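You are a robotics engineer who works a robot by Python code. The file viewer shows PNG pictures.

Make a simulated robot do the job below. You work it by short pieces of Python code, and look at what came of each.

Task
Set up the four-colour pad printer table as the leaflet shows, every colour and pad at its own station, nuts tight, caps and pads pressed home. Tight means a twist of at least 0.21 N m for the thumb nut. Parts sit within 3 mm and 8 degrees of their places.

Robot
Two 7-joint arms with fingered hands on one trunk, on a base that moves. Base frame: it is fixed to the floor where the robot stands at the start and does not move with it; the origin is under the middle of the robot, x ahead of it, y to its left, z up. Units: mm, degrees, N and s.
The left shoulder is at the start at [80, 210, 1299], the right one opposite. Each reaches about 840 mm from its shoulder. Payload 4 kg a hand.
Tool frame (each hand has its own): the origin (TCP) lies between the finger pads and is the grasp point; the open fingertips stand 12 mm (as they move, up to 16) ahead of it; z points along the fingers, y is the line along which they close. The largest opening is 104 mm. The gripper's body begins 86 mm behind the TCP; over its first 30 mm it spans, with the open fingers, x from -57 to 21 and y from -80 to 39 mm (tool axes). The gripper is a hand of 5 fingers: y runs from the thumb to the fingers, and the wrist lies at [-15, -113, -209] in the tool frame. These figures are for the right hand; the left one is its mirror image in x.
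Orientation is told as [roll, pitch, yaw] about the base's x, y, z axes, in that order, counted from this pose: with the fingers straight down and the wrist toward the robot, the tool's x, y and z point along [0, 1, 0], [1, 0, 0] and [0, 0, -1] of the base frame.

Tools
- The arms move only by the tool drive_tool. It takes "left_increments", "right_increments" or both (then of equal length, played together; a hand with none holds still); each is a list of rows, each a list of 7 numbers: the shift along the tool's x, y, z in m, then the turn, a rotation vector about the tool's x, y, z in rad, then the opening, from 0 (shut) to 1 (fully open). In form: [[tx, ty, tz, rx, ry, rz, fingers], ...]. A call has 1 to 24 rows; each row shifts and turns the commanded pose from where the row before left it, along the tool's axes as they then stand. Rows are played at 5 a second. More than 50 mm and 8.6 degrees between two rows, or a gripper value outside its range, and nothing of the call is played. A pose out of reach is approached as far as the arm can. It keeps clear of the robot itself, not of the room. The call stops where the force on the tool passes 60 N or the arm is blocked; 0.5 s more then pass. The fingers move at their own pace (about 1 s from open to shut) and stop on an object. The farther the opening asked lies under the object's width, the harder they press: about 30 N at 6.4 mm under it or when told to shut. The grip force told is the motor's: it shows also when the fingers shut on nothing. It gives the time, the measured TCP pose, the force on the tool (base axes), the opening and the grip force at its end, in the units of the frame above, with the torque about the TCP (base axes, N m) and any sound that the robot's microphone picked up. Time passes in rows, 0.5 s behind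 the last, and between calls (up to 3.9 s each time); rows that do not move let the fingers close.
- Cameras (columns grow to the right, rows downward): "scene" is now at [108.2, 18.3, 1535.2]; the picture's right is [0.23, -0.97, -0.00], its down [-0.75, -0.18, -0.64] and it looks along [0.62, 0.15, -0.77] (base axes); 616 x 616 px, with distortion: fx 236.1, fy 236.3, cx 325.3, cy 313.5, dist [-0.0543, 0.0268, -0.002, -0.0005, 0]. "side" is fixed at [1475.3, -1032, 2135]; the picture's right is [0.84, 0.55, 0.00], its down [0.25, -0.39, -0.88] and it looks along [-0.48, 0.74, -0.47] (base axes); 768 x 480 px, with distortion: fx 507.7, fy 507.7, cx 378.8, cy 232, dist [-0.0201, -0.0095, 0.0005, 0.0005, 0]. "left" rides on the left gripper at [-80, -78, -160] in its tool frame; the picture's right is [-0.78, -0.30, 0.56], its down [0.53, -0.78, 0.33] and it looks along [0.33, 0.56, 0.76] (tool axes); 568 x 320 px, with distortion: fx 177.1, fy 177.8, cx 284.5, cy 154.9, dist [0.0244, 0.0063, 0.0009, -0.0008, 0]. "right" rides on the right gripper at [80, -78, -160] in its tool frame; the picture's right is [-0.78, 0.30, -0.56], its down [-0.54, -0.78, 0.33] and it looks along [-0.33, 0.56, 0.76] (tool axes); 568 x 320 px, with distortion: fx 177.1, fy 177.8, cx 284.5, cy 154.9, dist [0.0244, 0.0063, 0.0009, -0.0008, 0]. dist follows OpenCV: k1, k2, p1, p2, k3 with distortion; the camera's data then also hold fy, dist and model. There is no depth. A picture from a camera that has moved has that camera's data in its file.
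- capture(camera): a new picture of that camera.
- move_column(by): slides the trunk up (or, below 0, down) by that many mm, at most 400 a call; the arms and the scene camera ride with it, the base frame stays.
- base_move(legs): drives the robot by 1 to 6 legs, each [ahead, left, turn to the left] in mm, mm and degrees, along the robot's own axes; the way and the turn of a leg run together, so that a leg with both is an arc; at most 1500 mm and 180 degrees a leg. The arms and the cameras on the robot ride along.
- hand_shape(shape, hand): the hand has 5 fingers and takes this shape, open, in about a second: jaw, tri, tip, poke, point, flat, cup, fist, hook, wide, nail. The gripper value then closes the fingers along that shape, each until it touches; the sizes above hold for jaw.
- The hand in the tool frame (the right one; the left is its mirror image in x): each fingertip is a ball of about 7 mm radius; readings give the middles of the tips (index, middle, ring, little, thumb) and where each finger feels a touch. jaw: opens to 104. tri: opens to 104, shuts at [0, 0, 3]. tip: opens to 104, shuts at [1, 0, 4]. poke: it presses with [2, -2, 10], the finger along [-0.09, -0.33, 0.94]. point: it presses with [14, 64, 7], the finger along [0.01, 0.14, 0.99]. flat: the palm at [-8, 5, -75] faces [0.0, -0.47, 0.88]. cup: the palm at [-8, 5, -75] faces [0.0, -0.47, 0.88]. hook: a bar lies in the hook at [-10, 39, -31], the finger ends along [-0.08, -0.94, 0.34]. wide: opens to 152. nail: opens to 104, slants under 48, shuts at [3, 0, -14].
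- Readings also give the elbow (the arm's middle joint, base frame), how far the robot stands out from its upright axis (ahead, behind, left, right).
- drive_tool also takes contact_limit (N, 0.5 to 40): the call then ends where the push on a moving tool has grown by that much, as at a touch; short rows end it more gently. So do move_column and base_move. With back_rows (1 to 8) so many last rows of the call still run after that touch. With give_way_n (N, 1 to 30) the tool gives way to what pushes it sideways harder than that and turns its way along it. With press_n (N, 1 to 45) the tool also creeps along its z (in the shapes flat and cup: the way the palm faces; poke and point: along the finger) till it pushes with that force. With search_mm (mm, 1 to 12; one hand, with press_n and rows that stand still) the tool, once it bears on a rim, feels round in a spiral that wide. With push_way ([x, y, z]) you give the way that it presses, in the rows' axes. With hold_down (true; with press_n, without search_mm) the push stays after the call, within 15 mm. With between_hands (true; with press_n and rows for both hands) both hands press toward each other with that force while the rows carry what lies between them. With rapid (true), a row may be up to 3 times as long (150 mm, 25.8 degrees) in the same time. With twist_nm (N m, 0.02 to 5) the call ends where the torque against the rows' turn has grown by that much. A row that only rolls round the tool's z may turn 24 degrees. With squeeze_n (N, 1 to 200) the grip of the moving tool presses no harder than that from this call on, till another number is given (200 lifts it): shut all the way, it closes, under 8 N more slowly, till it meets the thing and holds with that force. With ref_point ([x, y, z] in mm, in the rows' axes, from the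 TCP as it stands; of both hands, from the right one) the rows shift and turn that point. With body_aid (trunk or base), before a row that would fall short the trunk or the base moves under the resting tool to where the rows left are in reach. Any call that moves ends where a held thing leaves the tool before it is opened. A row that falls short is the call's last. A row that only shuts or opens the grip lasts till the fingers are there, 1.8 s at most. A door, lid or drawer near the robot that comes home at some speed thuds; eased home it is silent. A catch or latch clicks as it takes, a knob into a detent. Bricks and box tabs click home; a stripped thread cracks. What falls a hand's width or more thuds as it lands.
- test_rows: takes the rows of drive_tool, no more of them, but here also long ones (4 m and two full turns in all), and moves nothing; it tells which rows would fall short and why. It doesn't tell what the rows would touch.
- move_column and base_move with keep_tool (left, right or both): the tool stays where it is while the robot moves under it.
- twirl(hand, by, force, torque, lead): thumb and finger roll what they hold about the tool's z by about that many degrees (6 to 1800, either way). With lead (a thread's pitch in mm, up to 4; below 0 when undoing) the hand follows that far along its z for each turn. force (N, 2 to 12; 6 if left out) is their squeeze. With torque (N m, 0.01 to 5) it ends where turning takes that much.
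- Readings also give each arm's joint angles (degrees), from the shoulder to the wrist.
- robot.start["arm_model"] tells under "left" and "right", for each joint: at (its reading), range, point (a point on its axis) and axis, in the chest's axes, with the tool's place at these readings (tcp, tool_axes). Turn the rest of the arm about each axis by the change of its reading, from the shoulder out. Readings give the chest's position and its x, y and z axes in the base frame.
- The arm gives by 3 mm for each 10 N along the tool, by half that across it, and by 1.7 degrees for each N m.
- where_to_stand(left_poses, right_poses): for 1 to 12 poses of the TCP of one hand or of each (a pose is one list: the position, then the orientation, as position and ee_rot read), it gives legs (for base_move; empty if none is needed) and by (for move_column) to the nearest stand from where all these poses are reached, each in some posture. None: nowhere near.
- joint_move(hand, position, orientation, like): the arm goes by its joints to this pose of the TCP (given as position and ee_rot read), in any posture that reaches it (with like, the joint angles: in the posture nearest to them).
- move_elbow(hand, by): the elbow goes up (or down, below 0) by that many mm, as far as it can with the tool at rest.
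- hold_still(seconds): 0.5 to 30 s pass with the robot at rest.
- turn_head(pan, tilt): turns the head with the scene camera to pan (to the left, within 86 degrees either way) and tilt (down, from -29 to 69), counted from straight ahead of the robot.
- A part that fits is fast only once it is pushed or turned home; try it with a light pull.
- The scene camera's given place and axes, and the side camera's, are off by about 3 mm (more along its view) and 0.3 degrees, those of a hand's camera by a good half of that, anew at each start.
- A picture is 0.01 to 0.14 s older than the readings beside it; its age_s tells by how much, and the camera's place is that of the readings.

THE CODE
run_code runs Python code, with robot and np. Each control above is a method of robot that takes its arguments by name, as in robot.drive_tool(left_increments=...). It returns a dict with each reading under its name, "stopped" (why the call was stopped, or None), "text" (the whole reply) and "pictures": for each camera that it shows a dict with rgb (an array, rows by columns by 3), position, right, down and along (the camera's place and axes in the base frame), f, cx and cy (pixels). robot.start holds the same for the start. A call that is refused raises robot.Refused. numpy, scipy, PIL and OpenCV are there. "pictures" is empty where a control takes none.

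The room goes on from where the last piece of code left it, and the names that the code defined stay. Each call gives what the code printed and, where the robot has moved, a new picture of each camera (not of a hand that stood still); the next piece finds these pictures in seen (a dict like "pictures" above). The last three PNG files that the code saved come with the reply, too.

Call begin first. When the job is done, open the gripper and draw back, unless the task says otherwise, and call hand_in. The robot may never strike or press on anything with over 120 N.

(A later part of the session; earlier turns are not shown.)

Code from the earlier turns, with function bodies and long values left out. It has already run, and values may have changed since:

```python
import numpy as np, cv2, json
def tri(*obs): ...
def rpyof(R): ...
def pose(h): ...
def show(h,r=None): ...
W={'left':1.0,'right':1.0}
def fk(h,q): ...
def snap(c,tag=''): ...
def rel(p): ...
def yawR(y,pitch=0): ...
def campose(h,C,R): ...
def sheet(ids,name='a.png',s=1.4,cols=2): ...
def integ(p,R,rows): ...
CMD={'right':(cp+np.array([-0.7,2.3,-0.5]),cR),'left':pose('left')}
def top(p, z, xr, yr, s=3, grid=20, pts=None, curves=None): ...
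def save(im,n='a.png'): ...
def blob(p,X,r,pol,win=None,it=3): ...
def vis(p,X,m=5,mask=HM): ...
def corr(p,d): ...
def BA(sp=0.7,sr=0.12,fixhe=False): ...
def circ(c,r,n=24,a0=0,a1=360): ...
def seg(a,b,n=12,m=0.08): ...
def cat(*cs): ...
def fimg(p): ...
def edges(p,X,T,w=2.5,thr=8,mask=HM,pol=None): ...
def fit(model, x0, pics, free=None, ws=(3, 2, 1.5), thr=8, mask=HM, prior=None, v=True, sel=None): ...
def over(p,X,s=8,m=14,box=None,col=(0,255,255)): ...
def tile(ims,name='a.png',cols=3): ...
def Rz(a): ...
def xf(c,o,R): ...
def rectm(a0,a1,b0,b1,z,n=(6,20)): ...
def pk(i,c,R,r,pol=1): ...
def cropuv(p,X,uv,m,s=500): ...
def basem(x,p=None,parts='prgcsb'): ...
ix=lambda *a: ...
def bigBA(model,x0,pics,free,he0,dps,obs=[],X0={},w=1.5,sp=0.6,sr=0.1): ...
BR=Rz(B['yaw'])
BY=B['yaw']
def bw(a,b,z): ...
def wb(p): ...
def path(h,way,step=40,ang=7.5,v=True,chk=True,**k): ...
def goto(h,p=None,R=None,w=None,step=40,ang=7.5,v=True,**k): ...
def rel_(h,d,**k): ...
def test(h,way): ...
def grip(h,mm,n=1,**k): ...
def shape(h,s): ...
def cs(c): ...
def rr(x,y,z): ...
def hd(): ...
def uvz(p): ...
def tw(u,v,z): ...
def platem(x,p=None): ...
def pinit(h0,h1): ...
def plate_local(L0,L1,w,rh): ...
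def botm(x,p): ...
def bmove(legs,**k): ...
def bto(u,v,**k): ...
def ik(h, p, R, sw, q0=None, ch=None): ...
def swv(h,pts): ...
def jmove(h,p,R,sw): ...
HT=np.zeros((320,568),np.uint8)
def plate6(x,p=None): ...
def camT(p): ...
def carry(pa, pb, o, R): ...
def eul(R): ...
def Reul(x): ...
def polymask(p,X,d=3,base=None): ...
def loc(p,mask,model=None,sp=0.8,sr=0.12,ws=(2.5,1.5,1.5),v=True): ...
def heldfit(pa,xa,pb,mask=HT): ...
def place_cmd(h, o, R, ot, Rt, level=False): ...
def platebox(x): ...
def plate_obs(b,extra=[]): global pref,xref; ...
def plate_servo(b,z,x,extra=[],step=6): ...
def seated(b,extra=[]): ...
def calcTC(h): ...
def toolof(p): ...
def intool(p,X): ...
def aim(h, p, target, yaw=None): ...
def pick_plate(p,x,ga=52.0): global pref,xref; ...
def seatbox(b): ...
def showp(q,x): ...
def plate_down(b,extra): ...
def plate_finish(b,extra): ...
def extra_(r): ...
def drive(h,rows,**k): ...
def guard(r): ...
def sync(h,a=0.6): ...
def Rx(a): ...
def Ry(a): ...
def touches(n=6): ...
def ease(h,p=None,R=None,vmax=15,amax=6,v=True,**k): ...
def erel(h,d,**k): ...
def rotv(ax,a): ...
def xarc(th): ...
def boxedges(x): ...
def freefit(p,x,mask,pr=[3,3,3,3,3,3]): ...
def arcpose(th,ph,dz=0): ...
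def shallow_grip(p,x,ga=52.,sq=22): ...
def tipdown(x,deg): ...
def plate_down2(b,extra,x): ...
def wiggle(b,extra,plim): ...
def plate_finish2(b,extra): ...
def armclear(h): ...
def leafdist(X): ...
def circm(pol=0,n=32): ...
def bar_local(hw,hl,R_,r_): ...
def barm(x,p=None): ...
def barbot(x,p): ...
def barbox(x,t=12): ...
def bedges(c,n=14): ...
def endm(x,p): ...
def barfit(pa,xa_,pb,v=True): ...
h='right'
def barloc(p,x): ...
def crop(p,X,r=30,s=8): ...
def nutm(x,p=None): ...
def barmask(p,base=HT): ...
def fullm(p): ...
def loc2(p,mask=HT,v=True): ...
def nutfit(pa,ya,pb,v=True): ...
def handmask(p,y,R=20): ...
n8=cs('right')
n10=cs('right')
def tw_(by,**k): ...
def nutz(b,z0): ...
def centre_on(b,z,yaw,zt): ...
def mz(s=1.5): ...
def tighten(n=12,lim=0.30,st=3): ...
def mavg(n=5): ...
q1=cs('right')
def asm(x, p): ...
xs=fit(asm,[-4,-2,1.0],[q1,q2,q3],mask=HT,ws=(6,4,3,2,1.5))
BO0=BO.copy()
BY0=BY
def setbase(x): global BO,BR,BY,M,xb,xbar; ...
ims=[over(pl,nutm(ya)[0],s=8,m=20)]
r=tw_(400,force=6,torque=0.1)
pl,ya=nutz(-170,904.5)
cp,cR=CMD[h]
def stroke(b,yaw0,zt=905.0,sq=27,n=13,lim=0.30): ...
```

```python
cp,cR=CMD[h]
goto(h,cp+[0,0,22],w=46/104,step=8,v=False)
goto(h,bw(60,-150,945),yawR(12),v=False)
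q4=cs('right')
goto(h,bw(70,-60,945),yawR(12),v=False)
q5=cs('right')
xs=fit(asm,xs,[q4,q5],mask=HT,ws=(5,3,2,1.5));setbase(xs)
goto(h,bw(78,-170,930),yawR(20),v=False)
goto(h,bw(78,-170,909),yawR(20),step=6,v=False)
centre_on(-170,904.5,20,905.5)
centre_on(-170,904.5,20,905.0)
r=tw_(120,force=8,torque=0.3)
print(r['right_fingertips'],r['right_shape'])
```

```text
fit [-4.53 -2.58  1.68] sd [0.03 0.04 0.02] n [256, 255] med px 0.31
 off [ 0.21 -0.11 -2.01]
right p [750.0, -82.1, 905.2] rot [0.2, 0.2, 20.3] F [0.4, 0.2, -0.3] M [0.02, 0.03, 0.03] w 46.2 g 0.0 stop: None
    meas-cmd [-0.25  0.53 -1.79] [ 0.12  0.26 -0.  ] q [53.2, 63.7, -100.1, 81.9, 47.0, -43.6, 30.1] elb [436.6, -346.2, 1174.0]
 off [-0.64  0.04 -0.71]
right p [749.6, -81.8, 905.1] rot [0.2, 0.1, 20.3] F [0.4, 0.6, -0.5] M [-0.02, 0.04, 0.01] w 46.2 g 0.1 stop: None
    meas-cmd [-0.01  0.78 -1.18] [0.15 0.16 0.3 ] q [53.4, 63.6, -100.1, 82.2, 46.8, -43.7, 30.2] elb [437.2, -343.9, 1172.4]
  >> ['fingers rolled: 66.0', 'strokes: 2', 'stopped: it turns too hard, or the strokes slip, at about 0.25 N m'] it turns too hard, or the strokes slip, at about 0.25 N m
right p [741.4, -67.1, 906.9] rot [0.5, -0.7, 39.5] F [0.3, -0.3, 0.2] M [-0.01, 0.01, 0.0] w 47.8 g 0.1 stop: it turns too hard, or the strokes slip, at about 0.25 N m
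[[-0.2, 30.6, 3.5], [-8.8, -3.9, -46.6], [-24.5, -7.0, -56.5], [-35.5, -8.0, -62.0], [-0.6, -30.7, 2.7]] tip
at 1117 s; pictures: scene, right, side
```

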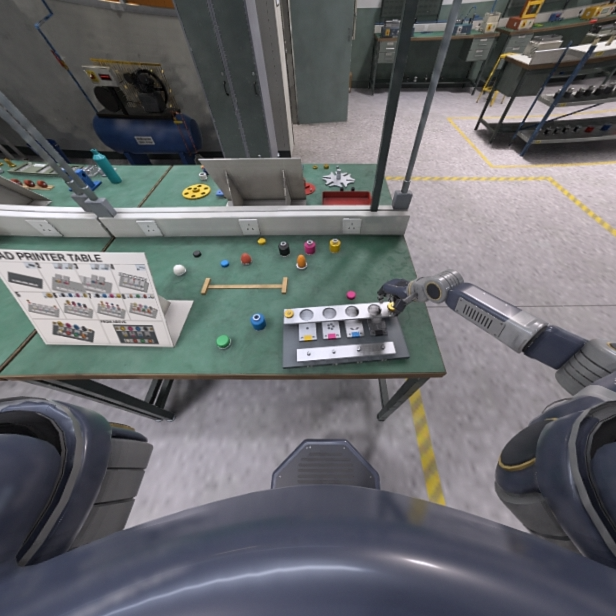

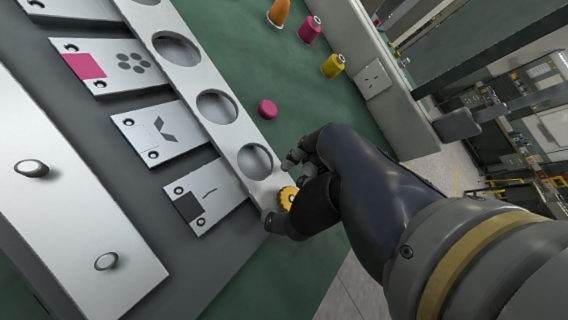

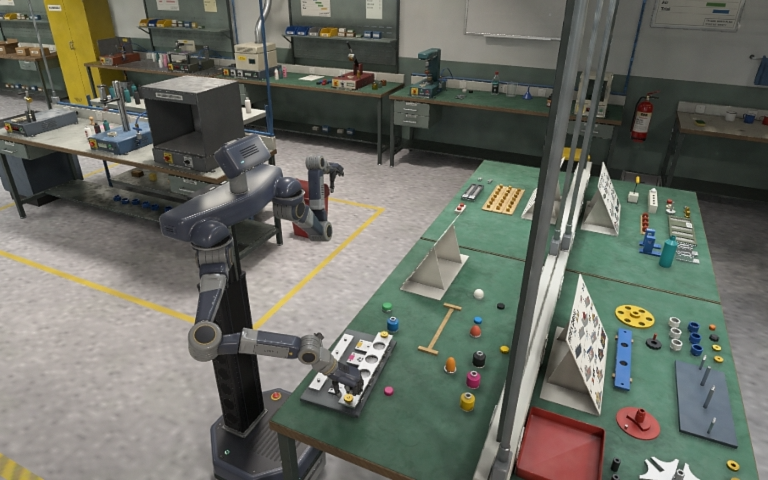

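```python
CMD[h]=pose(h);W[h]=46/104
cp,cR=CMD[h]
goto(h,cp+[0,0,25],yawR(25),step=8,v=False)
shape(h,'tri')
goto(h,bw(70,-100,945),yawR(15),w=50/104,v=False)
q4=cs('right')
xs2=fit(asm,xs,[q4],mask=HT,ws=(5,3,2,1.5));print(xs)
goto(h,bw(78,-170,930),yawR(25),w=44/104,v=False)
goto(h,bw(78,-170,910),yawR(25),step=6,v=False)
def centre2(b,yaw,zt,off):
    p=cs('right');pl=loc2(p,handmask(p,np.r_[bw(78,b,905)]),v=False)
    t,R=toolof(pl);d=bw(78,b,zt)-R@np.array(off,float)-t;print(' off',d)
    cp,cR=CMD[h];r=goto(h,cp+d,Rz(yaw-rpyof(pose(h)[1])[2])@cR,v=False);return r
r=centre2(-170,25,906,[-2,0,0]);print(r['right_fingertips'])
grip(h,36)
r=centre2(-170,25,904.8,[-2,0,0]);print(r['right_fingertips'],r['right_position'])
r=grip(h,0,n=3,squeeze_n=15);show(h,r);print(r['right_fingertips'],r.get('right_touch'))
save(crop(cs('right'),bw(78,-170,903),40,8),'a.png')
```

```text
fit [-4.88 -3.31  1.96] sd [0.04 0.06 0.03] n [258] med px 0.27
[-4.53 -2.58  1.68]
 off [-1.4   1.84 -4.41]
[[9.1, 28.6, 3.5], [-9.1, 28.6, 2.8], [-25.6, -7.1, -54.7], [-35.5, -8.0, -62.0], [0.4, -30.0, 3.3]]
 off [ 0.46  0.12 -0.64]
[[9.2, 24.8, 4.7], [-8.8, 25.4, 4.3], [-25.6, -7.1, -54.7], [-35.5, -8.0, -62.0], [0.0, -25.4, 2.1]] [749.5, -80.0, 905.3]
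right p [749.3, -79.7, 905.3] rot [-0.1, 0.1, 25.0] F [0.3, 0.7, 0.5] M [-0.03, -0.02, 0.04] w 22.6 g 10.7 stop: None
[[8.9, 15.3, 4.2], [-9.0, 18.7, 3.4], [-24.3, -7.2, -59.9], [-35.0, -7.3, -64.9], [-0.1, -20.3, 3.1]] [[6.5, 12.1, 4.6], [-7.7, 14.6, 4.4], None, None, [0.7, -14.7, 2.6]]
at 1131 s; pictures: scene, right, side, a.png
```

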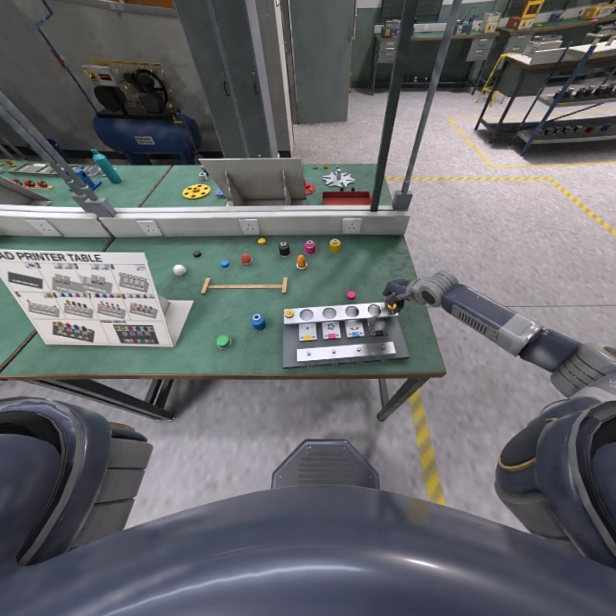

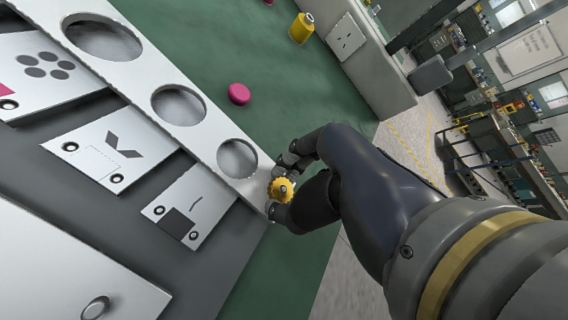

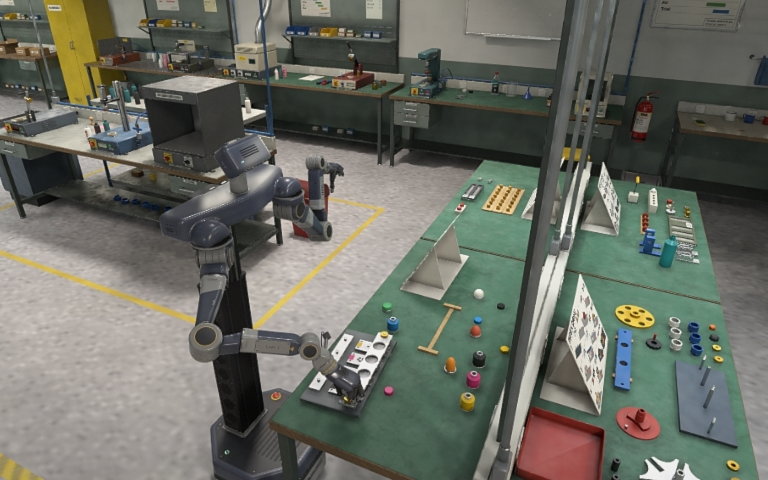

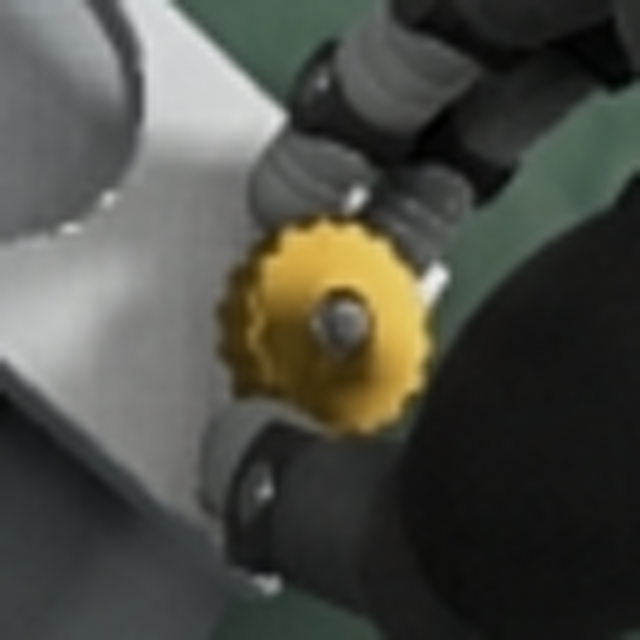

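```python
grip(h,34)
r=centre2(-170,25,904.6,[0.5,0,0])
r=centre2(-170,25,904.6,[0.5,0,0]);print(r['right_position'])
def stroke3(sq=30,n=9,lim=0.31,st=3):
    r=grip(h,0,n=3,squeeze_n=sq);show(h,r);print(r['right_fingertips'],r.get('right_touch'))
    out=[]
    if r['right_width']<29:
        for i in range(n):
            cp,cR=CMD[h];r=goto(h,cp,Rz(-st)@cR,ang=1.5,v=False,chk=False)
            m=r['right_moment'][2];out.append(m);ft=r['right_fingertips']
            print(i,'yaw',r['right_ee_rot'][2],'M',r['right_moment'],'F',r['right_force'],'w',r['right_width'],r['right_grip_force'],ft[0],ft[1],ft[4])
            if len(out)>1 and (out[-1]+out[-2])/2>=lim: break
            if ft[4][2]<0.8 or abs(ft[4][0])>3.2 and ft[4][0]>0 or ft[4][1]>-16: print('abort');break
    r=grip(h,38,n=1,squeeze_n=10);show(h,r)
    return out
s2=stroke3()
```

```text
off [ 0.96 -1.92  0.02]
 off [-0.29 -0.61 -0.65]
[749.9, -83.0, 905.6]
right p [749.5, -82.6, 905.5] rot [-0.3, -0.3, 25.4] F [-0.2, 0.7, -0.5] M [0.03, -0.04, 0.06] w 19.0 g 29.6 stop: None
[[8.0, 17.0, 4.1], [-10.8, 16.2, 3.9], [-24.6, -6.2, -64.6], [-35.8, -6.9, -69.5], [-0.1, -19.4, 2.9]] [[6.8, 13.3, 4.0], [-8.2, 13.2, 3.7], None, None, [0.1, -13.9, 2.8]]
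0 yaw 22.7 M [-0.02, -0.01, 0.09] F [0.2, 1.3, 0.3] w 18.7 30.0 [8.0, 17.0, 4.1] [-10.8, 16.2, 3.9] [-0.8, -18.1, 2.2]
1 yaw 19.7 M [0.07, -0.02, 0.09] F [-2.4, 1.9, 0.5] w 18.4 30.1 [8.6, 16.9, 3.8] [-10.8, 16.2, 3.9] [-3.4, -18.9, 1.4]
2 yaw 16.7 M [-0.01, -0.04, 0.14] F [-1.9, 1.7, 0.0] w 17.7 30.1 [8.4, 15.6, 4.1] [-10.8, 16.2, 3.9] [-3.4, -18.9, 1.4]
3 yaw 13.7 M [0.05, -0.04, 0.19] F [0.5, 1.3, -1.2] w 17.9 29.9 [8.4, 15.6, 4.1] [-10.8, 16.2, 3.9] [-3.9, -18.5, 1.9]
4 yaw 10.9 M [0.02, -0.08, 0.31] F [-1.7, 2.2, 0.1] w 17.8 29.2 [8.4, 15.6, 4.1] [-10.8, 16.2, 3.9] [-3.9, -18.5, 1.9]
5 yaw 7.7 M [0.03, 0.01, 0.34] F [-2.8, -0.2, 0.8] w 17.7 29.6 [8.4, 15.6, 4.1] [-10.8, 16.2, 3.9] [-2.7, -19.4, 1.8]
right p [750.5, -84.3, 905.3] rot [-0.2, -0.2, 7.3] F [0.2, -0.2, -0.2] M [0.0, -0.05, -0.01] w 40.0 g 0.1 stop: None
at 1145 s; pictures: scene, right, side
```

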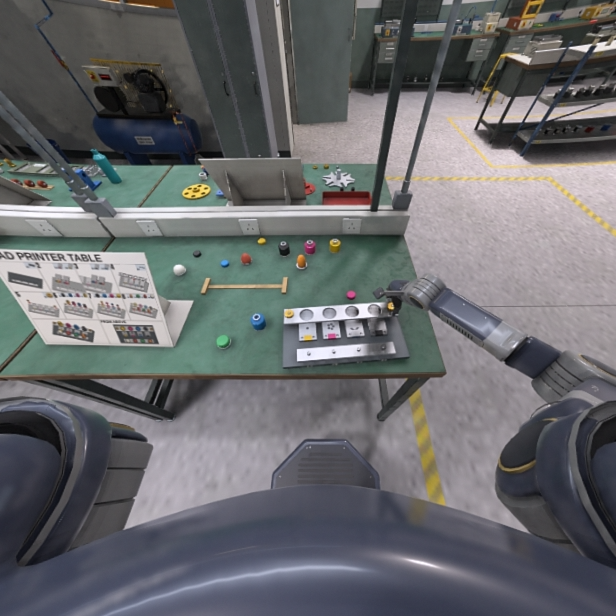

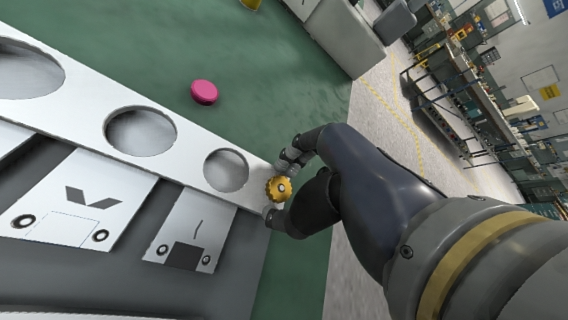

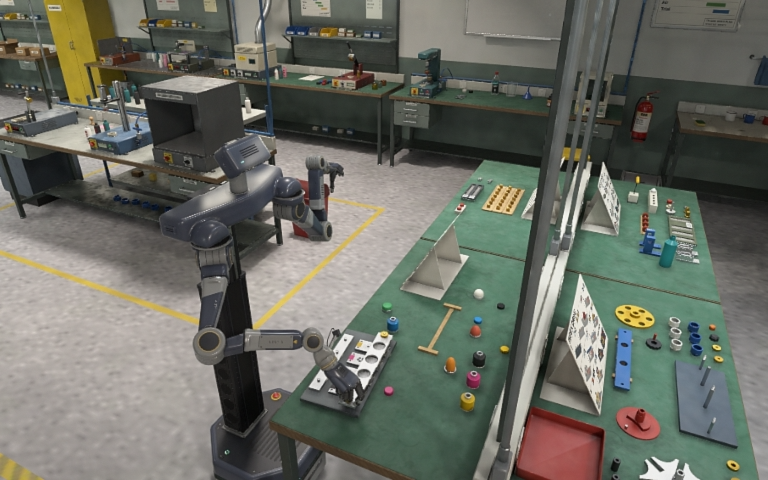

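```python
cp,cR=CMD[h]
goto(h,cp+[0,0,30],step=8,v=False,w=44/104)
goto(h,bw(60,-60,950),yawR(20),v=False);q4=cs('right')
goto(h,bw(60,70,950),yawR(30),v=False);q5=cs('right')
xs=fit(asm,xs,[q4,q5],mask=HT,ws=(5,3,2,1.5));setbase(xs)
r=goto(h,bw(78,170,935),yawR(35))
goto(h,bw(78,170,911),yawR(35),step=6,v=False)
r=centre2(170,35,906,[0.5,0,0])
grip(h,36)
r=centre2(170,35,904.8,[0.5,0,0])
r=centre2(170,35,904.6,[0.5,0,0]);print(r['right_position'],r.get('right_touch'))
s3=stroke3()
```

```text
fit [-3.59 -2.75  1.92] sd [0.03 0.04 0.02] n [293, 256] med px 0.36
right p [679.1, 250.1, 935.8] rot [-0.5, 0.0, 34.4] F [0.1, -0.1, 0.8] M [0.02, 0.02, 0.01] w 43.6 g 0.1 stop: None
    meas-cmd [1.95 0.56 0.8 ] [-0.41 -0.28 -0.6 ] q [-0.3, 63.7, -85.9, 67.4, 35.9, -57.7, 50.6] elb [532.9, -122.7, 1168.4]
 off [-0.9  -1.63 -3.55]
 off [-0.28 -0.   -2.1 ]
 off [-0.33 -0.13 -0.43]
[677.2, 248.7, 904.6] [None, None, None, None, [3.8, -28.2, 12.1]]
right p [676.5, 249.1, 906.0] rot [-0.3, 0.3, 34.9] F [-1.9, -0.5, 1.5] M [0.01, 0.03, 0.01] w 22.8 g 30.2 stop: None
[[9.5, 18.3, 3.3], [-8.7, 17.3, 3.2], [-24.7, -7.4, -57.5], [-35.3, -8.0, -64.1], [0.5, -18.7, 3.1]] [[7.2, 14.1, 4.8], [-8.5, 13.4, 3.3], None, None, [1.5, -15.2, 3.8]]
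0 yaw 32.1 M [0.04, 0.02, 0.05] F [-3.6, -1.6, 2.0] w 18.6 30.2 [9.3, 17.5, 4.2] [-11.0, 16.7, 3.1] [-0.9, -18.4, 3.1]
1 yaw 29.3 M [0.0, 0.03, 0.08] F [-3.1, -1.1, 1.6] w 18.6 30.3 [8.6, 16.8, 3.7] [-11.0, 16.7, 3.1] [-1.7, -18.3, 2.9]
2 yaw 26.1 M [0.01, -0.02, 0.15] F [-2.5, 0.5, 1.3] w 18.8 29.6 [9.2, 17.1, 3.5] [-11.2, 17.1, 4.0] [-2.5, -18.2, 2.4]
3 yaw 23.5 M [0.05, 0.05, 0.26] F [-2.9, 2.0, 1.5] w 18.2 29.9 [9.1, 17.2, 3.2] [-11.2, 17.1, 4.0] [-2.5, -18.2, 2.4]
4 yaw 20.5 M [0.04, -0.02, 0.38] F [-2.8, 1.7, 2.3] w 18.1 29.9 [9.1, 17.2, 3.2] [-11.2, 17.1, 4.0] [-4.0, -18.4, 1.6]
right p [676.8, 247.2, 903.4] rot [-0.1, 0.2, 19.8] F [0.1, -1.3, 2.6] M [0.01, -0.09, -0.05] w 40.0 g 0.0 stop: None
at 1167 s; pictures: scene, right, side
```

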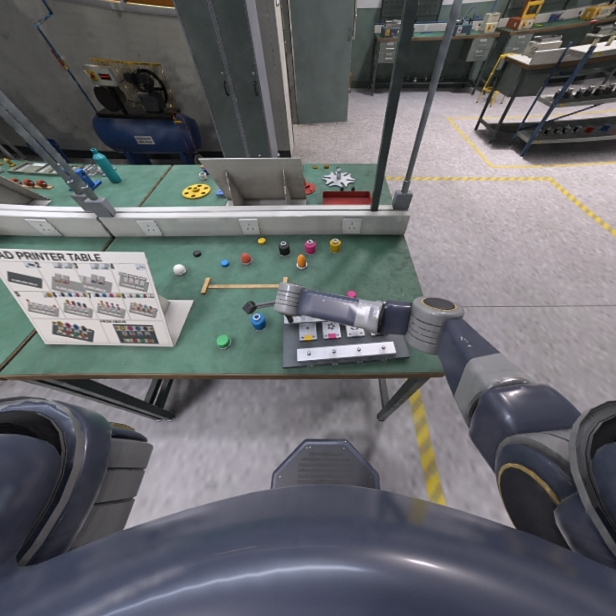

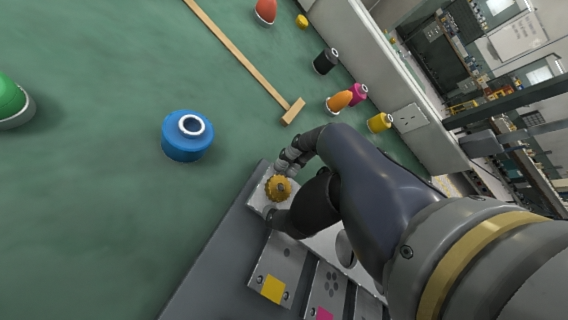

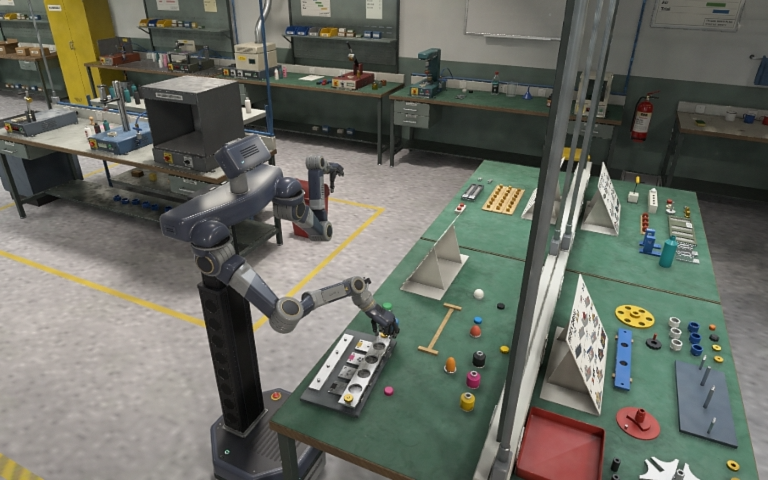

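```python
cp,cR=CMD[h]
goto(h,cp+[0,0,35],step=8,v=False)
goto(h,bw(-60,130,945),yawR(BY+25),w=0,v=False)
r=grip(h,0,n=2,squeeze_n=30)
r=goto(h,bw(-112,130,900),yawR(BY+15),step=20)
q4=cs('right')
r=goto(h,bw(-112,130,865),step=5,contact_limit=4)
print(r['right_fingertips'])
q5=cs('right')
d=BR@np.array([1.,0,0])
r=rel_(h,d*16,step=1.0,contact_limit=4)
print(wb(pose(h)[0]),r.get('right_touch'))
```

```text
right p [500.0, 169.6, 901.5] rot [-0.3, -0.3, 27.4] F [0.0, 0.2, -0.3] M [-0.01, -0.03, 0.01] w 0.3 g 30.1 stop: None
    meas-cmd [-0.52  0.69  1.5 ] [-0.13 -0.4  -0.25] q [15.1, 47.2, -105.2, 103.9, 8.6, -80.1, 78.8] elb [481.5, -187.1, 1102.4]
right p [501.8, 170.2, 867.3] rot [-0.3, -0.2, 27.4] F [-0.2, -0.1, 0.0] M [-0.02, -0.02, 0.0] w 0.3 g 30.2 stop: stopped in row 7 (right hand): the force on the tool changed by as much as was asked; the commanded pose now lies on the row's line, as far along as the tool got
    meas-cmd [1.28 1.29 0.05] [-0.17 -0.32 -0.25] q [16.3, 44.5, -108.3, 99.2, 5.1, -75.2, 79.9] elb [474.1, -190.5, 1092.8]
[[9.5, 1.8, 3.0], [-9.5, 0.5, 2.0], [-25.4, -3.7, -65.6], [-37.3, -4.8, -71.0], [0.4, -0.2, 0.9]]
right p [504.3, 172.3, 867.5] rot [-0.2, -0.3, 27.5] F [-1.9, -0.4, 1.2] M [0.0, -0.05, -0.03] w 0.3 g 30.0 stop: stopped in row 6 (right hand): the force on the tool changed by as much as was asked; the commanded pose now lies on the row's line, as far along as the tool got
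    meas-cmd [-0.57  2.42  0.25] [-0.04 -0.36 -0.15] q [15.9, 44.5, -107.7, 98.8, 5.3, -75.1, 79.5] elb [475.4, -188.9, 1091.9]
[-107.57  132.48  867.5 ] [None, [-10.2, 27.0, -7.8], None, None, None]
at 1179 s; pictures: scene, right, side
```

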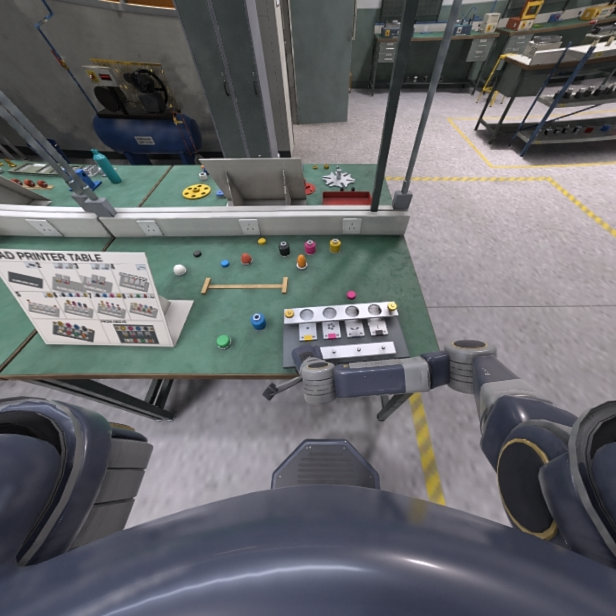

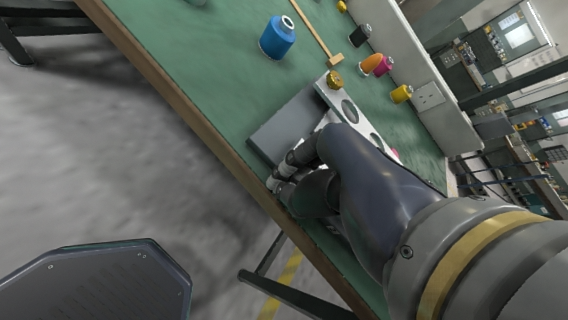

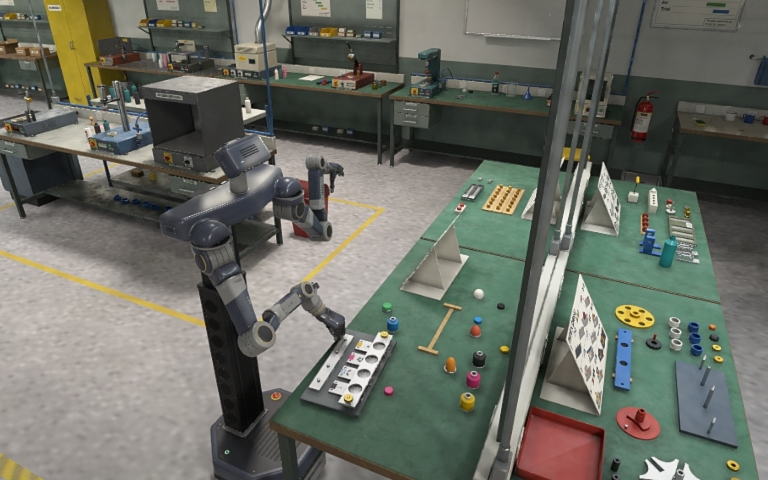

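```python
r=rel_(h,-d*8,step=3,v=False)
r=rel_(h,[0,0,70],step=15,v=False)
goto(h,bw(60,76,940),yawR(BY),w=74/104,v=False)
q4=cs('right')
xs=fit(asm,xs,[q4],mask=HT,ws=(5,3,2,1.5));setbase(xs)
pt,Rt=aim(h,q4,bw(78,76,905),BY);goto(h,pt,Rt,step=12,v=False)
q5=cs('right');pl=loc2(q5)
pt,Rt=aim(h,pl,bw(78,76,890.5),BY);r=goto(h,pt,Rt,step=3,contact_limit=4)
r=grip(h,0,n=3,squeeze_n=28);show(h,r);print(r['right_fingertips'],r.get('right_touch'))
def asmfit():
    global xs
    p=cs('right');xs=fit(asm,xs,[p],mask=HT,ws=(6,4,3,2,1.5));setbase(xs);return p
p=asmfit()
tgt=BO0+Rz(BY0)@[78,76,0];cur=bw(78,76,0);print(tgt-cur)
```

```text
fit [-3.66 -2.6   1.75] sd [0.05 0.06 0.03] n [210] med px 0.17
 loc [-0.52  0.49  0.9   0.05  0.    0.01] n 151 med 0.17
right p [698.3, 156.6, 890.2] rot [-0.3, 0.2, 12.2] F [-0.5, 0.0, -0.4] M [0.0, 0.05, -0.01] w 75.8 g 0.0 stop: None
    meas-cmd [-0.54  0.42  1.12] [-0.34  0.13 -0.16] q [10.5, 54.2, -86.7, 72.8, 20.3, -65.8, 68.4] elb [503.5, -171.6, 1125.6]
right p [698.3, 156.7, 890.5] rot [-0.3, 0.3, 12.2] F [0.0, 0.2, 0.0] M [0.03, 0.01, 0.03] w 45.9 g 27.9 stop: None
[[8.4, 31.6, 4.4], [-9.5, 31.6, 3.5], [-24.0, -6.5, -62.5], [-35.4, -7.0, -67.4], [-0.2, -34.8, 4.3]] [[8.0, 28.1, 3.4], [-10.5, 28.0, 4.2], None, None, [0.0, -29.9, 2.7]]
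 fit [-5.44 -4.23  1.81] sd [0.08 0.07 0.05] n [130] med px 0.28
[8.3 2.3 0. ]
at 1192 s; pictures: scene, right, side
```

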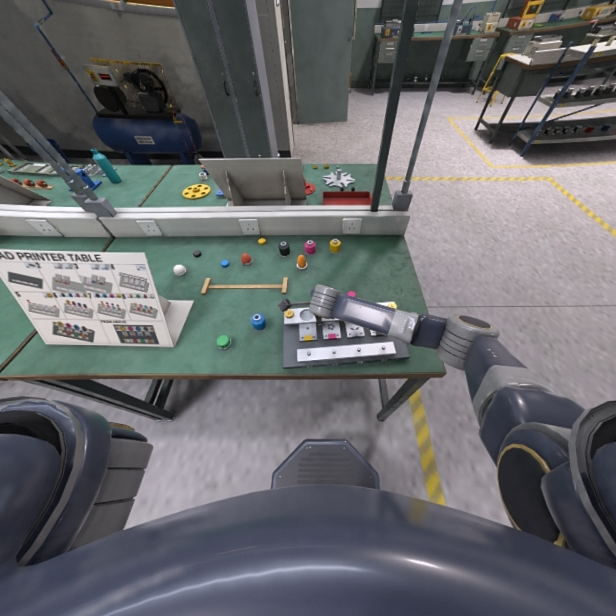

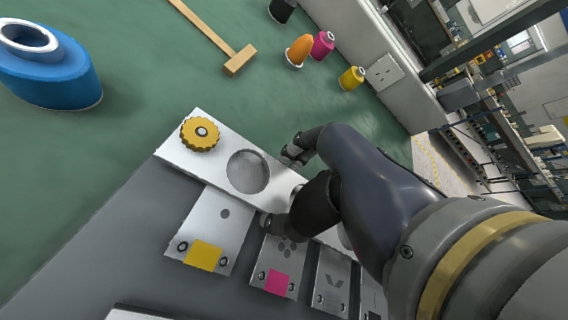

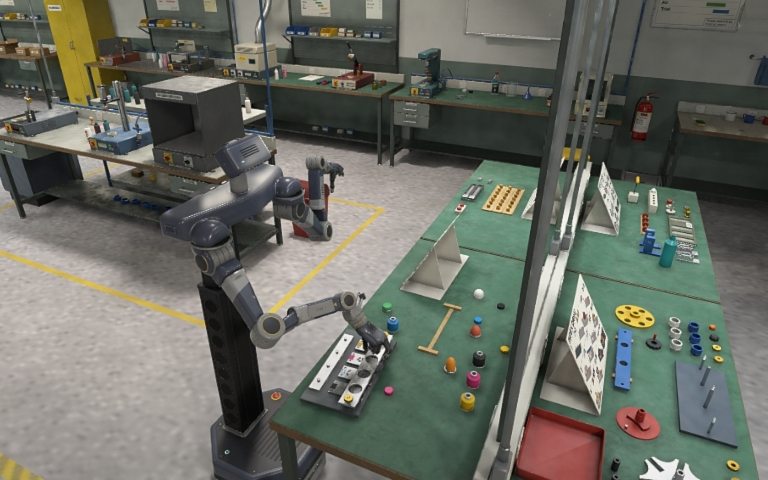

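```python
dv=np.array([7.2,1.6,0]);dv/=np.linalg.norm(dv);c0=CMD[h][0].copy()
for i in range(7):
    r=rel_(h,dv*4,step=1.5,v=False,chk=False)
    p=cs('right');xs=fit(asm,xs,[p],mask=HT,ws=(6,4,3,2,1.5),v=False);setbase(xs)
    rem=tgt-bw(78,76,0);ft=r['right_fingertips']
    print(i,'F',r['right_force'],'w',r['right_width'],ft[0],ft[4],'xs',xs,'rem',rem)
    if rem@dv<2.0 or np.linalg.norm(r['right_force'])>36 or ft[4][2]<1: break
# unload, then let go
F=np.array(r['right_force']);
for j in range(4):
    if np.linalg.norm(F[:2])<4: break
    r=rel_(h,np.r_[F[:2],0]*0.35,step=2,v=False,chk=False);F=np.array(r['right_force']);print(F)
grip(h,74,n=1,squeeze_n=10)
rel_(h,[0,0,40],step=10)
goto(h,bw(40,0,955),v=False);q4=cs('right')
goto(h,bw(60,-90,955),v=False);q5=cs('right')
xs=fit(asm,xs,[q4,q5],mask=HT,ws=(5,3,2,1.5));setbase(xs)
```

```text
0 F [-3.9, -2.2, 0.8] w 44.2 [9.2, 29.3, 3.7] [-0.3, -37.6, 2.6] xs [-4.21 -3.63  1.7 ] rem [6.89 1.81 0.  ]
1 F [-9.1, -3.4, 1.3] w 44.0 [9.8, 27.7, 3.7] [-0.1, -38.2, 3.4] xs [-5.21 -3.51  1.73] rem [7.94 1.67 0.  ]
2 F [-14.9, -3.3, 2.2] w 44.1 [9.7, 27.2, 3.3] [0.0, -40.0, 2.4] xs [-5.79 -1.97  1.79] rem [8.6  0.06 0.  ]
3 F [-15.6, -3.9, 0.0] w 43.3 [7.6, 25.2, 2.7] [-0.3, -42.1, 3.1] xs [-4.78 -2.31  1.66] rem [7.4  0.53 0.  ]
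4 F [-20.2, -7.3, 2.8] w 43.3 [8.2, 22.8, 3.4] [-0.5, -43.8, 3.6] xs [-5.08 -4.07  1.99] rem [8.2  1.96 0.  ]
5 F [-23.0, -8.6, 1.6] w 45.4 [8.1, 22.1, 3.6] [-1.1, -45.5, 3.5] xs [-4.1  -3.75  1.9 ] rem [7.1  1.73 0.  ]
6 F [-28.7, -9.5, 2.4] w 50.2 [6.9, 19.7, 2.1] [-0.2, -45.0, 3.6] xs [-2.91 -2.9   1.9 ] rem [5.9  0.88 0.  ]
[-14.8  -3.7   0.4]
[-7.4 -0.8  0.9]
[-4.7  1.3  0.1]
[-1.8 -0.3 -0.7]
right p [704.8, 157.3, 930.8] rot [-0.3, 0.1, 12.2] F [-0.6, -0.1, 0.4] M [0.02, 0.01, 0.03] w 74.4 g 0.0 stop: None
    meas-cmd [-1.91 -0.51  1.72] [-0.31  0.03 -0.16] q [10.8, 57.6, -83.6, 76.1, 23.6, -70.5, 65.7] elb [515.0, -170.4, 1139.5]
 fit [-3.36 -2.34  1.75] sd [0.03 0.05 0.02] n [263, 310] med px 0.29
at 1218 s; pictures: scene, right, side
```

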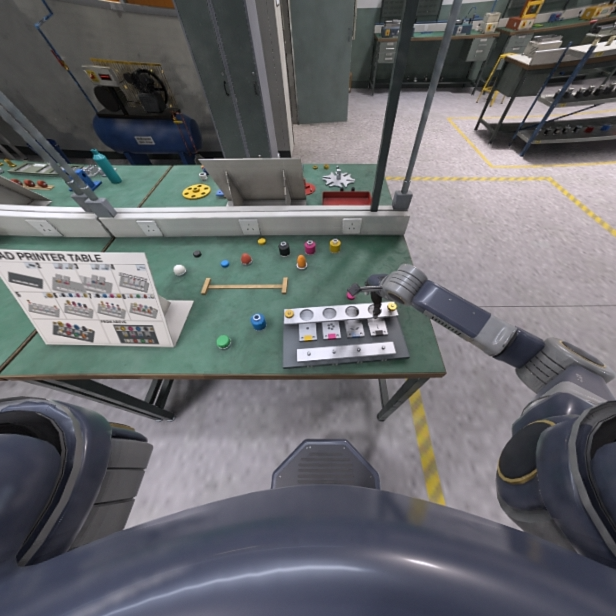

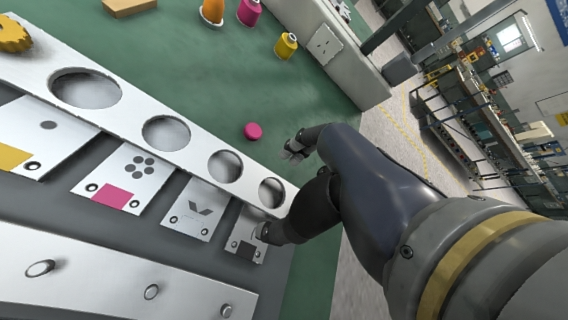

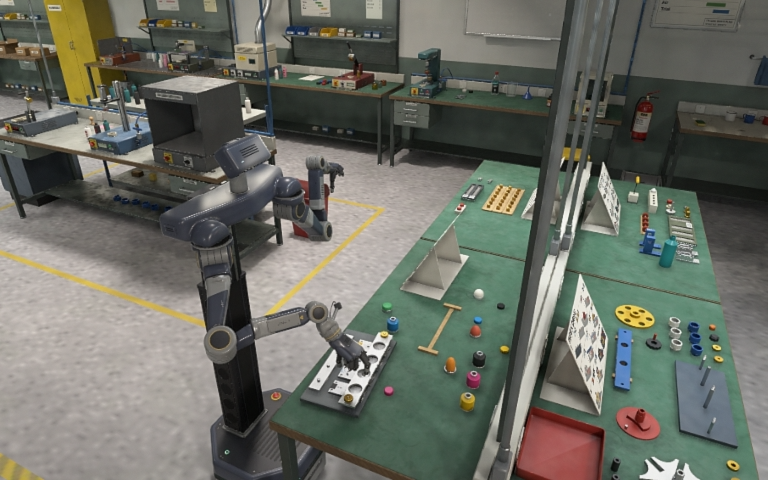

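```python
goto(h,[640,290,950],yawR(25),v=False);c1=cs('right')
goto(h,[690,215,960],yawR(10),v=False);c2=cs('right')
def neckm(x,p=None):
    X,T=cat(circ(x[:3],x[3],28),circ(x[:3],x[4],20));return X,T,np.r_[np.ones(28),-np.ones(20)]
g=tri((n8,np.array([172,153.5])),(q1,np.array([77,102.])));print(g)
g=np.array(g[0] if isinstance(g,tuple) else g)
xc=fit(neckm,[*g,11,8],[n8,n10,q1,c1,c2],mask=HT)
ims=[]
for p in (n8,q1,c1,c2):
    X=np.r_[neckm(xc)[0],circ([xc[0],xc[1],850],22.5,40)[0],circ([xc[0],xc[1],894],22.5,40)[0]]
    ims.append(over(p,X,s=6,m=8))
tile(ims,'a.png',2)
```

```text
(array([650.44, 351.8 , 903.11]), [0.29, 0.33])
 fit [651.84 352.29 900.95  10.49   7.88] sd [0.1  0.09 0.25 0.04 0.05] n [48, 46, 38, 48, 42] med px 0.50
at 1224 s; pictures: scene, right, side, a.png
```

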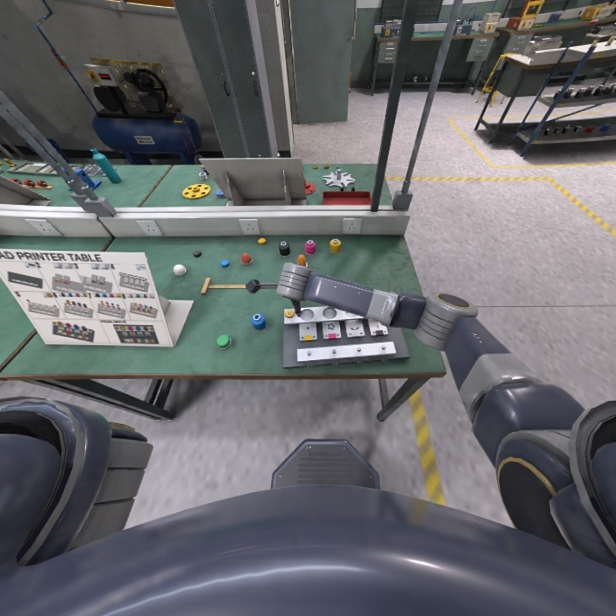

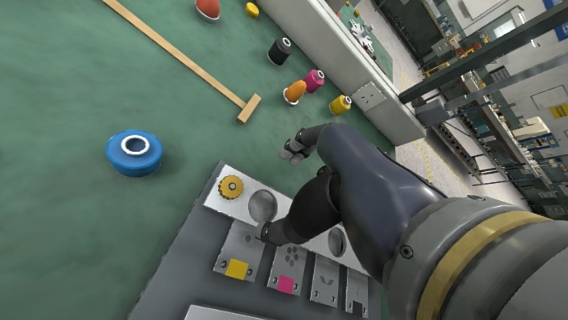

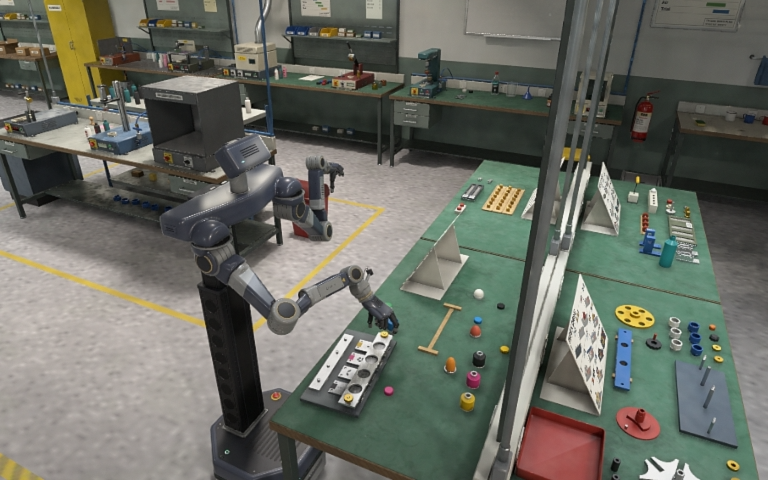

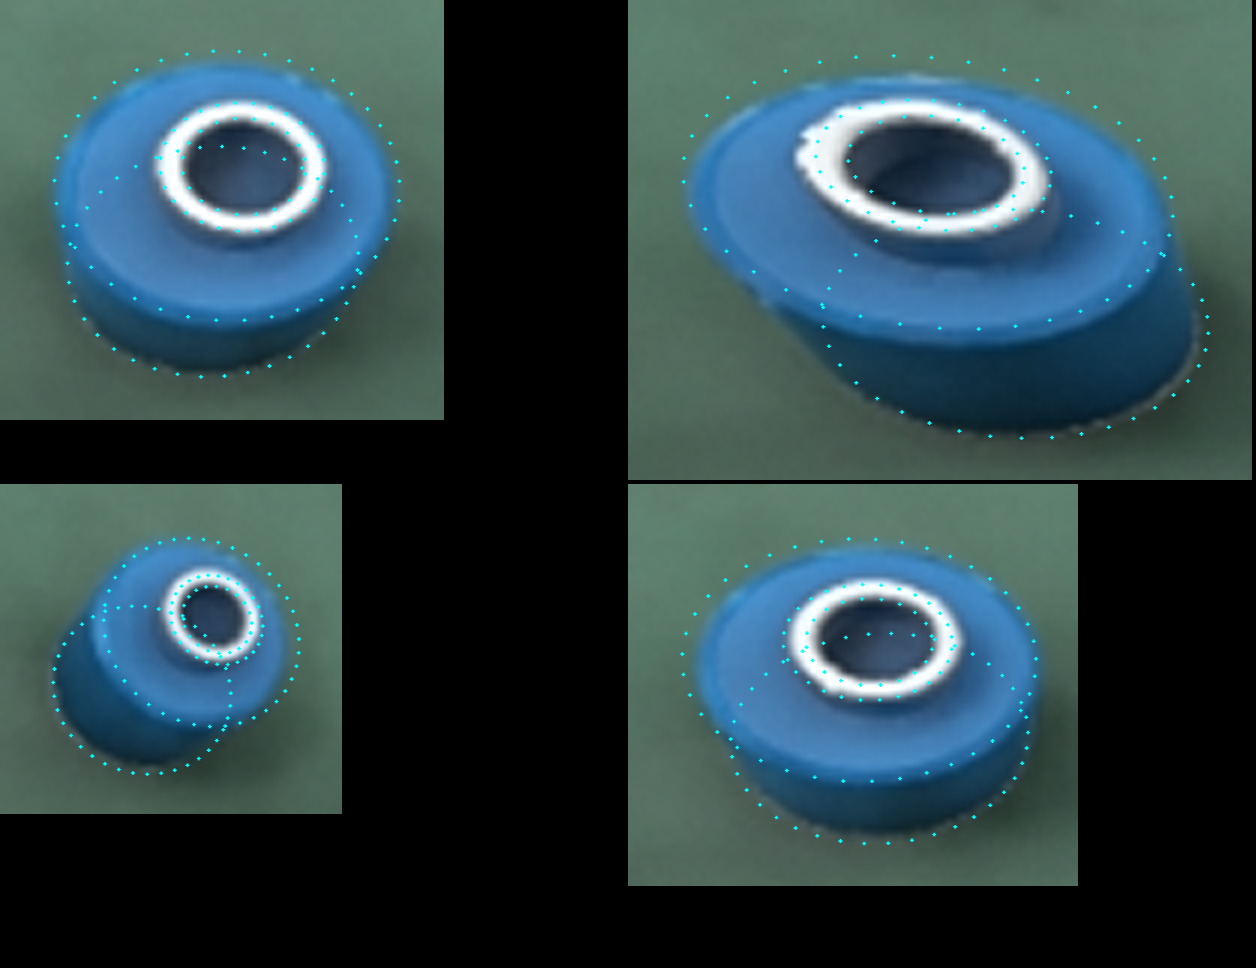

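```python
CD=dict(R=22.0,H=39.0,Hn=52.0,r1=10.5,r2=7.8)
def cupg(x,p,D):
    R=Rx(x[3])@Ry(x[4]);o=np.array(x[:3]);c=R.T@(camT(p)[0]-o)
    ph=np.arctan2(c[1],c[0]);al=np.arccos(min(1,D['R']/np.hypot(c[0],c[1])))
    def arc(z,r,a0,a1,n):
        a=np.linspace(a0,a1,n);return np.c_[r*np.cos(a),r*np.sin(a),np.full(n,z)],np.c_[-np.sin(a),np.cos(a),np.zeros(n)]
    cs_=[circ([0,0,D['Hn']],D['r1'],24),circ([0,0,D['Hn']],D['r2'],16),arc(D['H'],D['R'],ph-al*.9,ph+al*.9,14),arc(D['H'],D['R'],ph+al+.1,ph+2*np.pi-al-.1,22),arc(1,D['R'],ph-al*.9,ph+al*.9,14)]
    for s in(1,-1):
        a=ph+s*al;z=np.linspace(4,D['H']-3,8);cs_.append((np.c_[np.full(8,D['R']*np.cos(a)),np.full(8,D['R']*np.sin(a)),z],np.tile([0,0,1.],(8,1))))
    X,T=xf(cat(*cs_),o,R);return X,T,np.r_[np.ones(24),-np.ones(16),np.ones(14),np.zeros(22+14+16)]
def cupm(x,p): return cupg(x,p,CD)
PP=[n8,n10,q1,c1,c2]
def cupd(x,p):
    i=[id(q) for q in PP].index(id(p));D=dict(zip(CD,x[:5]));return cupg([x[5+3*i],x[6+3*i],x[7+3*i],0,0],p,D)
x0=np.r_[list(CD.values()),np.tile([651.5,352,850],5)]
xd=fit(cupd,x0,PP,mask=HT,prior=np.r_[np.full(5,3),np.tile([1.5,1.5,1],5)],ws=(3,2,1.5,1.5))
CD=dict(zip(CD,xd[:5]));print(CD)
tile([over(p,cupd(xd,p)[0],s=6,m=8) for p in PP[1:]],'a.png',2)
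```

```text
fit [ 22.57  36.98  48.39  10.63   7.87 652.36 352.86 850.24 653.23 352.4  849.92 651.08 353.34 851.19 652.94 353.99 850.04 653.5  352.97 849.96] sd [0.07 0.28 0.27 0.04 0.05 0.17 0.13 0.59 0.17 0.12 0.56 0.14 0.36 0.68 0.35 0.1  0.7  0.16 0.22 0.68] n [102, 97, 105, 98, 100] med px 0.15
{'R': np.float64(22.574588856253335), 'H': np.float64(36.98050824945648), 'Hn': np.float64(48.389080251518294), 'r1': np.float64(10.630229903790278), 'r2': np.float64(7.868710784414886)}
at 1224 s; pictures: a.png
```

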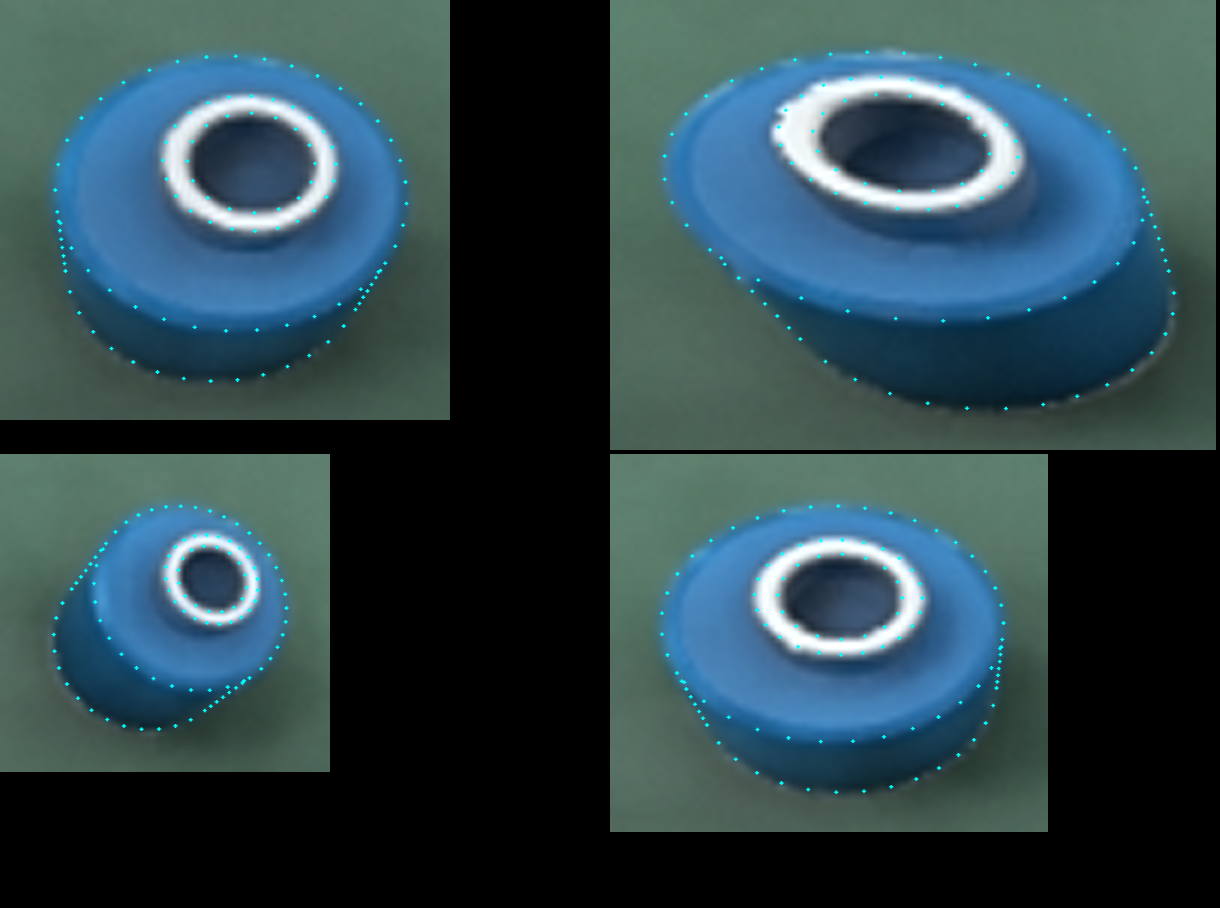

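```python
r=bto(-265,450,keep_tool='right')
sync(h,1.0);CMD[h]=(CMD[h][0],CMD[h][1])
def fmask(p,ft=None):
    # mask of the hand: body mask plus discs round the fingertips and the links behind them
    m=HT.copy();return m
def cupfit(p,x,free=(0,1),mask=None,v=True,ws=(4,2.5,1.5),prior=None):
    return fit(cupm,x,[p],list(free),mask=HT if mask is None else mask,ws=ws,v=v,prior=prior)
save(np.dstack([HT*255]*3).astype(np.uint8)//3+ (c2['rgb']//3*2),'b.png')
xcup=np.array([652.6,353.1,850,0,0])
goto(h,[xcup[0],xcup[1],935],yawR(15),w=68/104)
k1=cs('right');xcup=cupfit(k1,xcup)
pt,Rt=aim(h,k1,[xcup[0],xcup[1],900],15);goto(h,pt,Rt,step=10,contact_limit=4)
k2=cs('right');xcup=cupfit(k2,xcup);print(intool(k2,xcup[:3]))
tile([over(p,cupm(xcup,p)[0],s=6,m=25) for p in (k1,k2)],'a.png',2)
```

```text
base [214.4, 218.8, 7.0] [-263.73  446.37] None
right p [656.2, 355.5, 937.9] rot [0.3, 0.1, 15.0] F [-0.1, 0.5, 0.3] M [-0.01, -0.01, 0.0] w 66.5 g 0.1 stop: None
    meas-cmd [3.6 2.4 2.9] [ 0.26  0.17 -0.  ] q [5.0, 53.3, -86.3, 89.0, 17.6, -82.1, 76.0] elb [559.1, 8.4, 1120.9]
 fit [652.38 352.39 850.     0.     0.  ] sd [0.07 0.07] n [87] med px 0.09
right p [649.3, 352.4, 898.7] rot [0.3, 0.1, 15.0] F [-0.2, 0.4, -0.2] M [-0.03, -0.01, -0.02] w 66.5 g 0.1 stop: None
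    meas-cmd [-0.26  1.41 -0.8 ] [ 0.26  0.17 -0.07] q [5.8, 50.0, -90.0, 86.2, 14.0, -77.8, 78.2] elb [547.5, 2.9, 1110.4]
 fit [653.49 351.61 850.     0.     0.  ] sd [0.08 0.07] n [73] med px 0.11
[-0.95  2.65 47.84]
at 1234 s; pictures: scene, right, left, side, b.png, a.png
```

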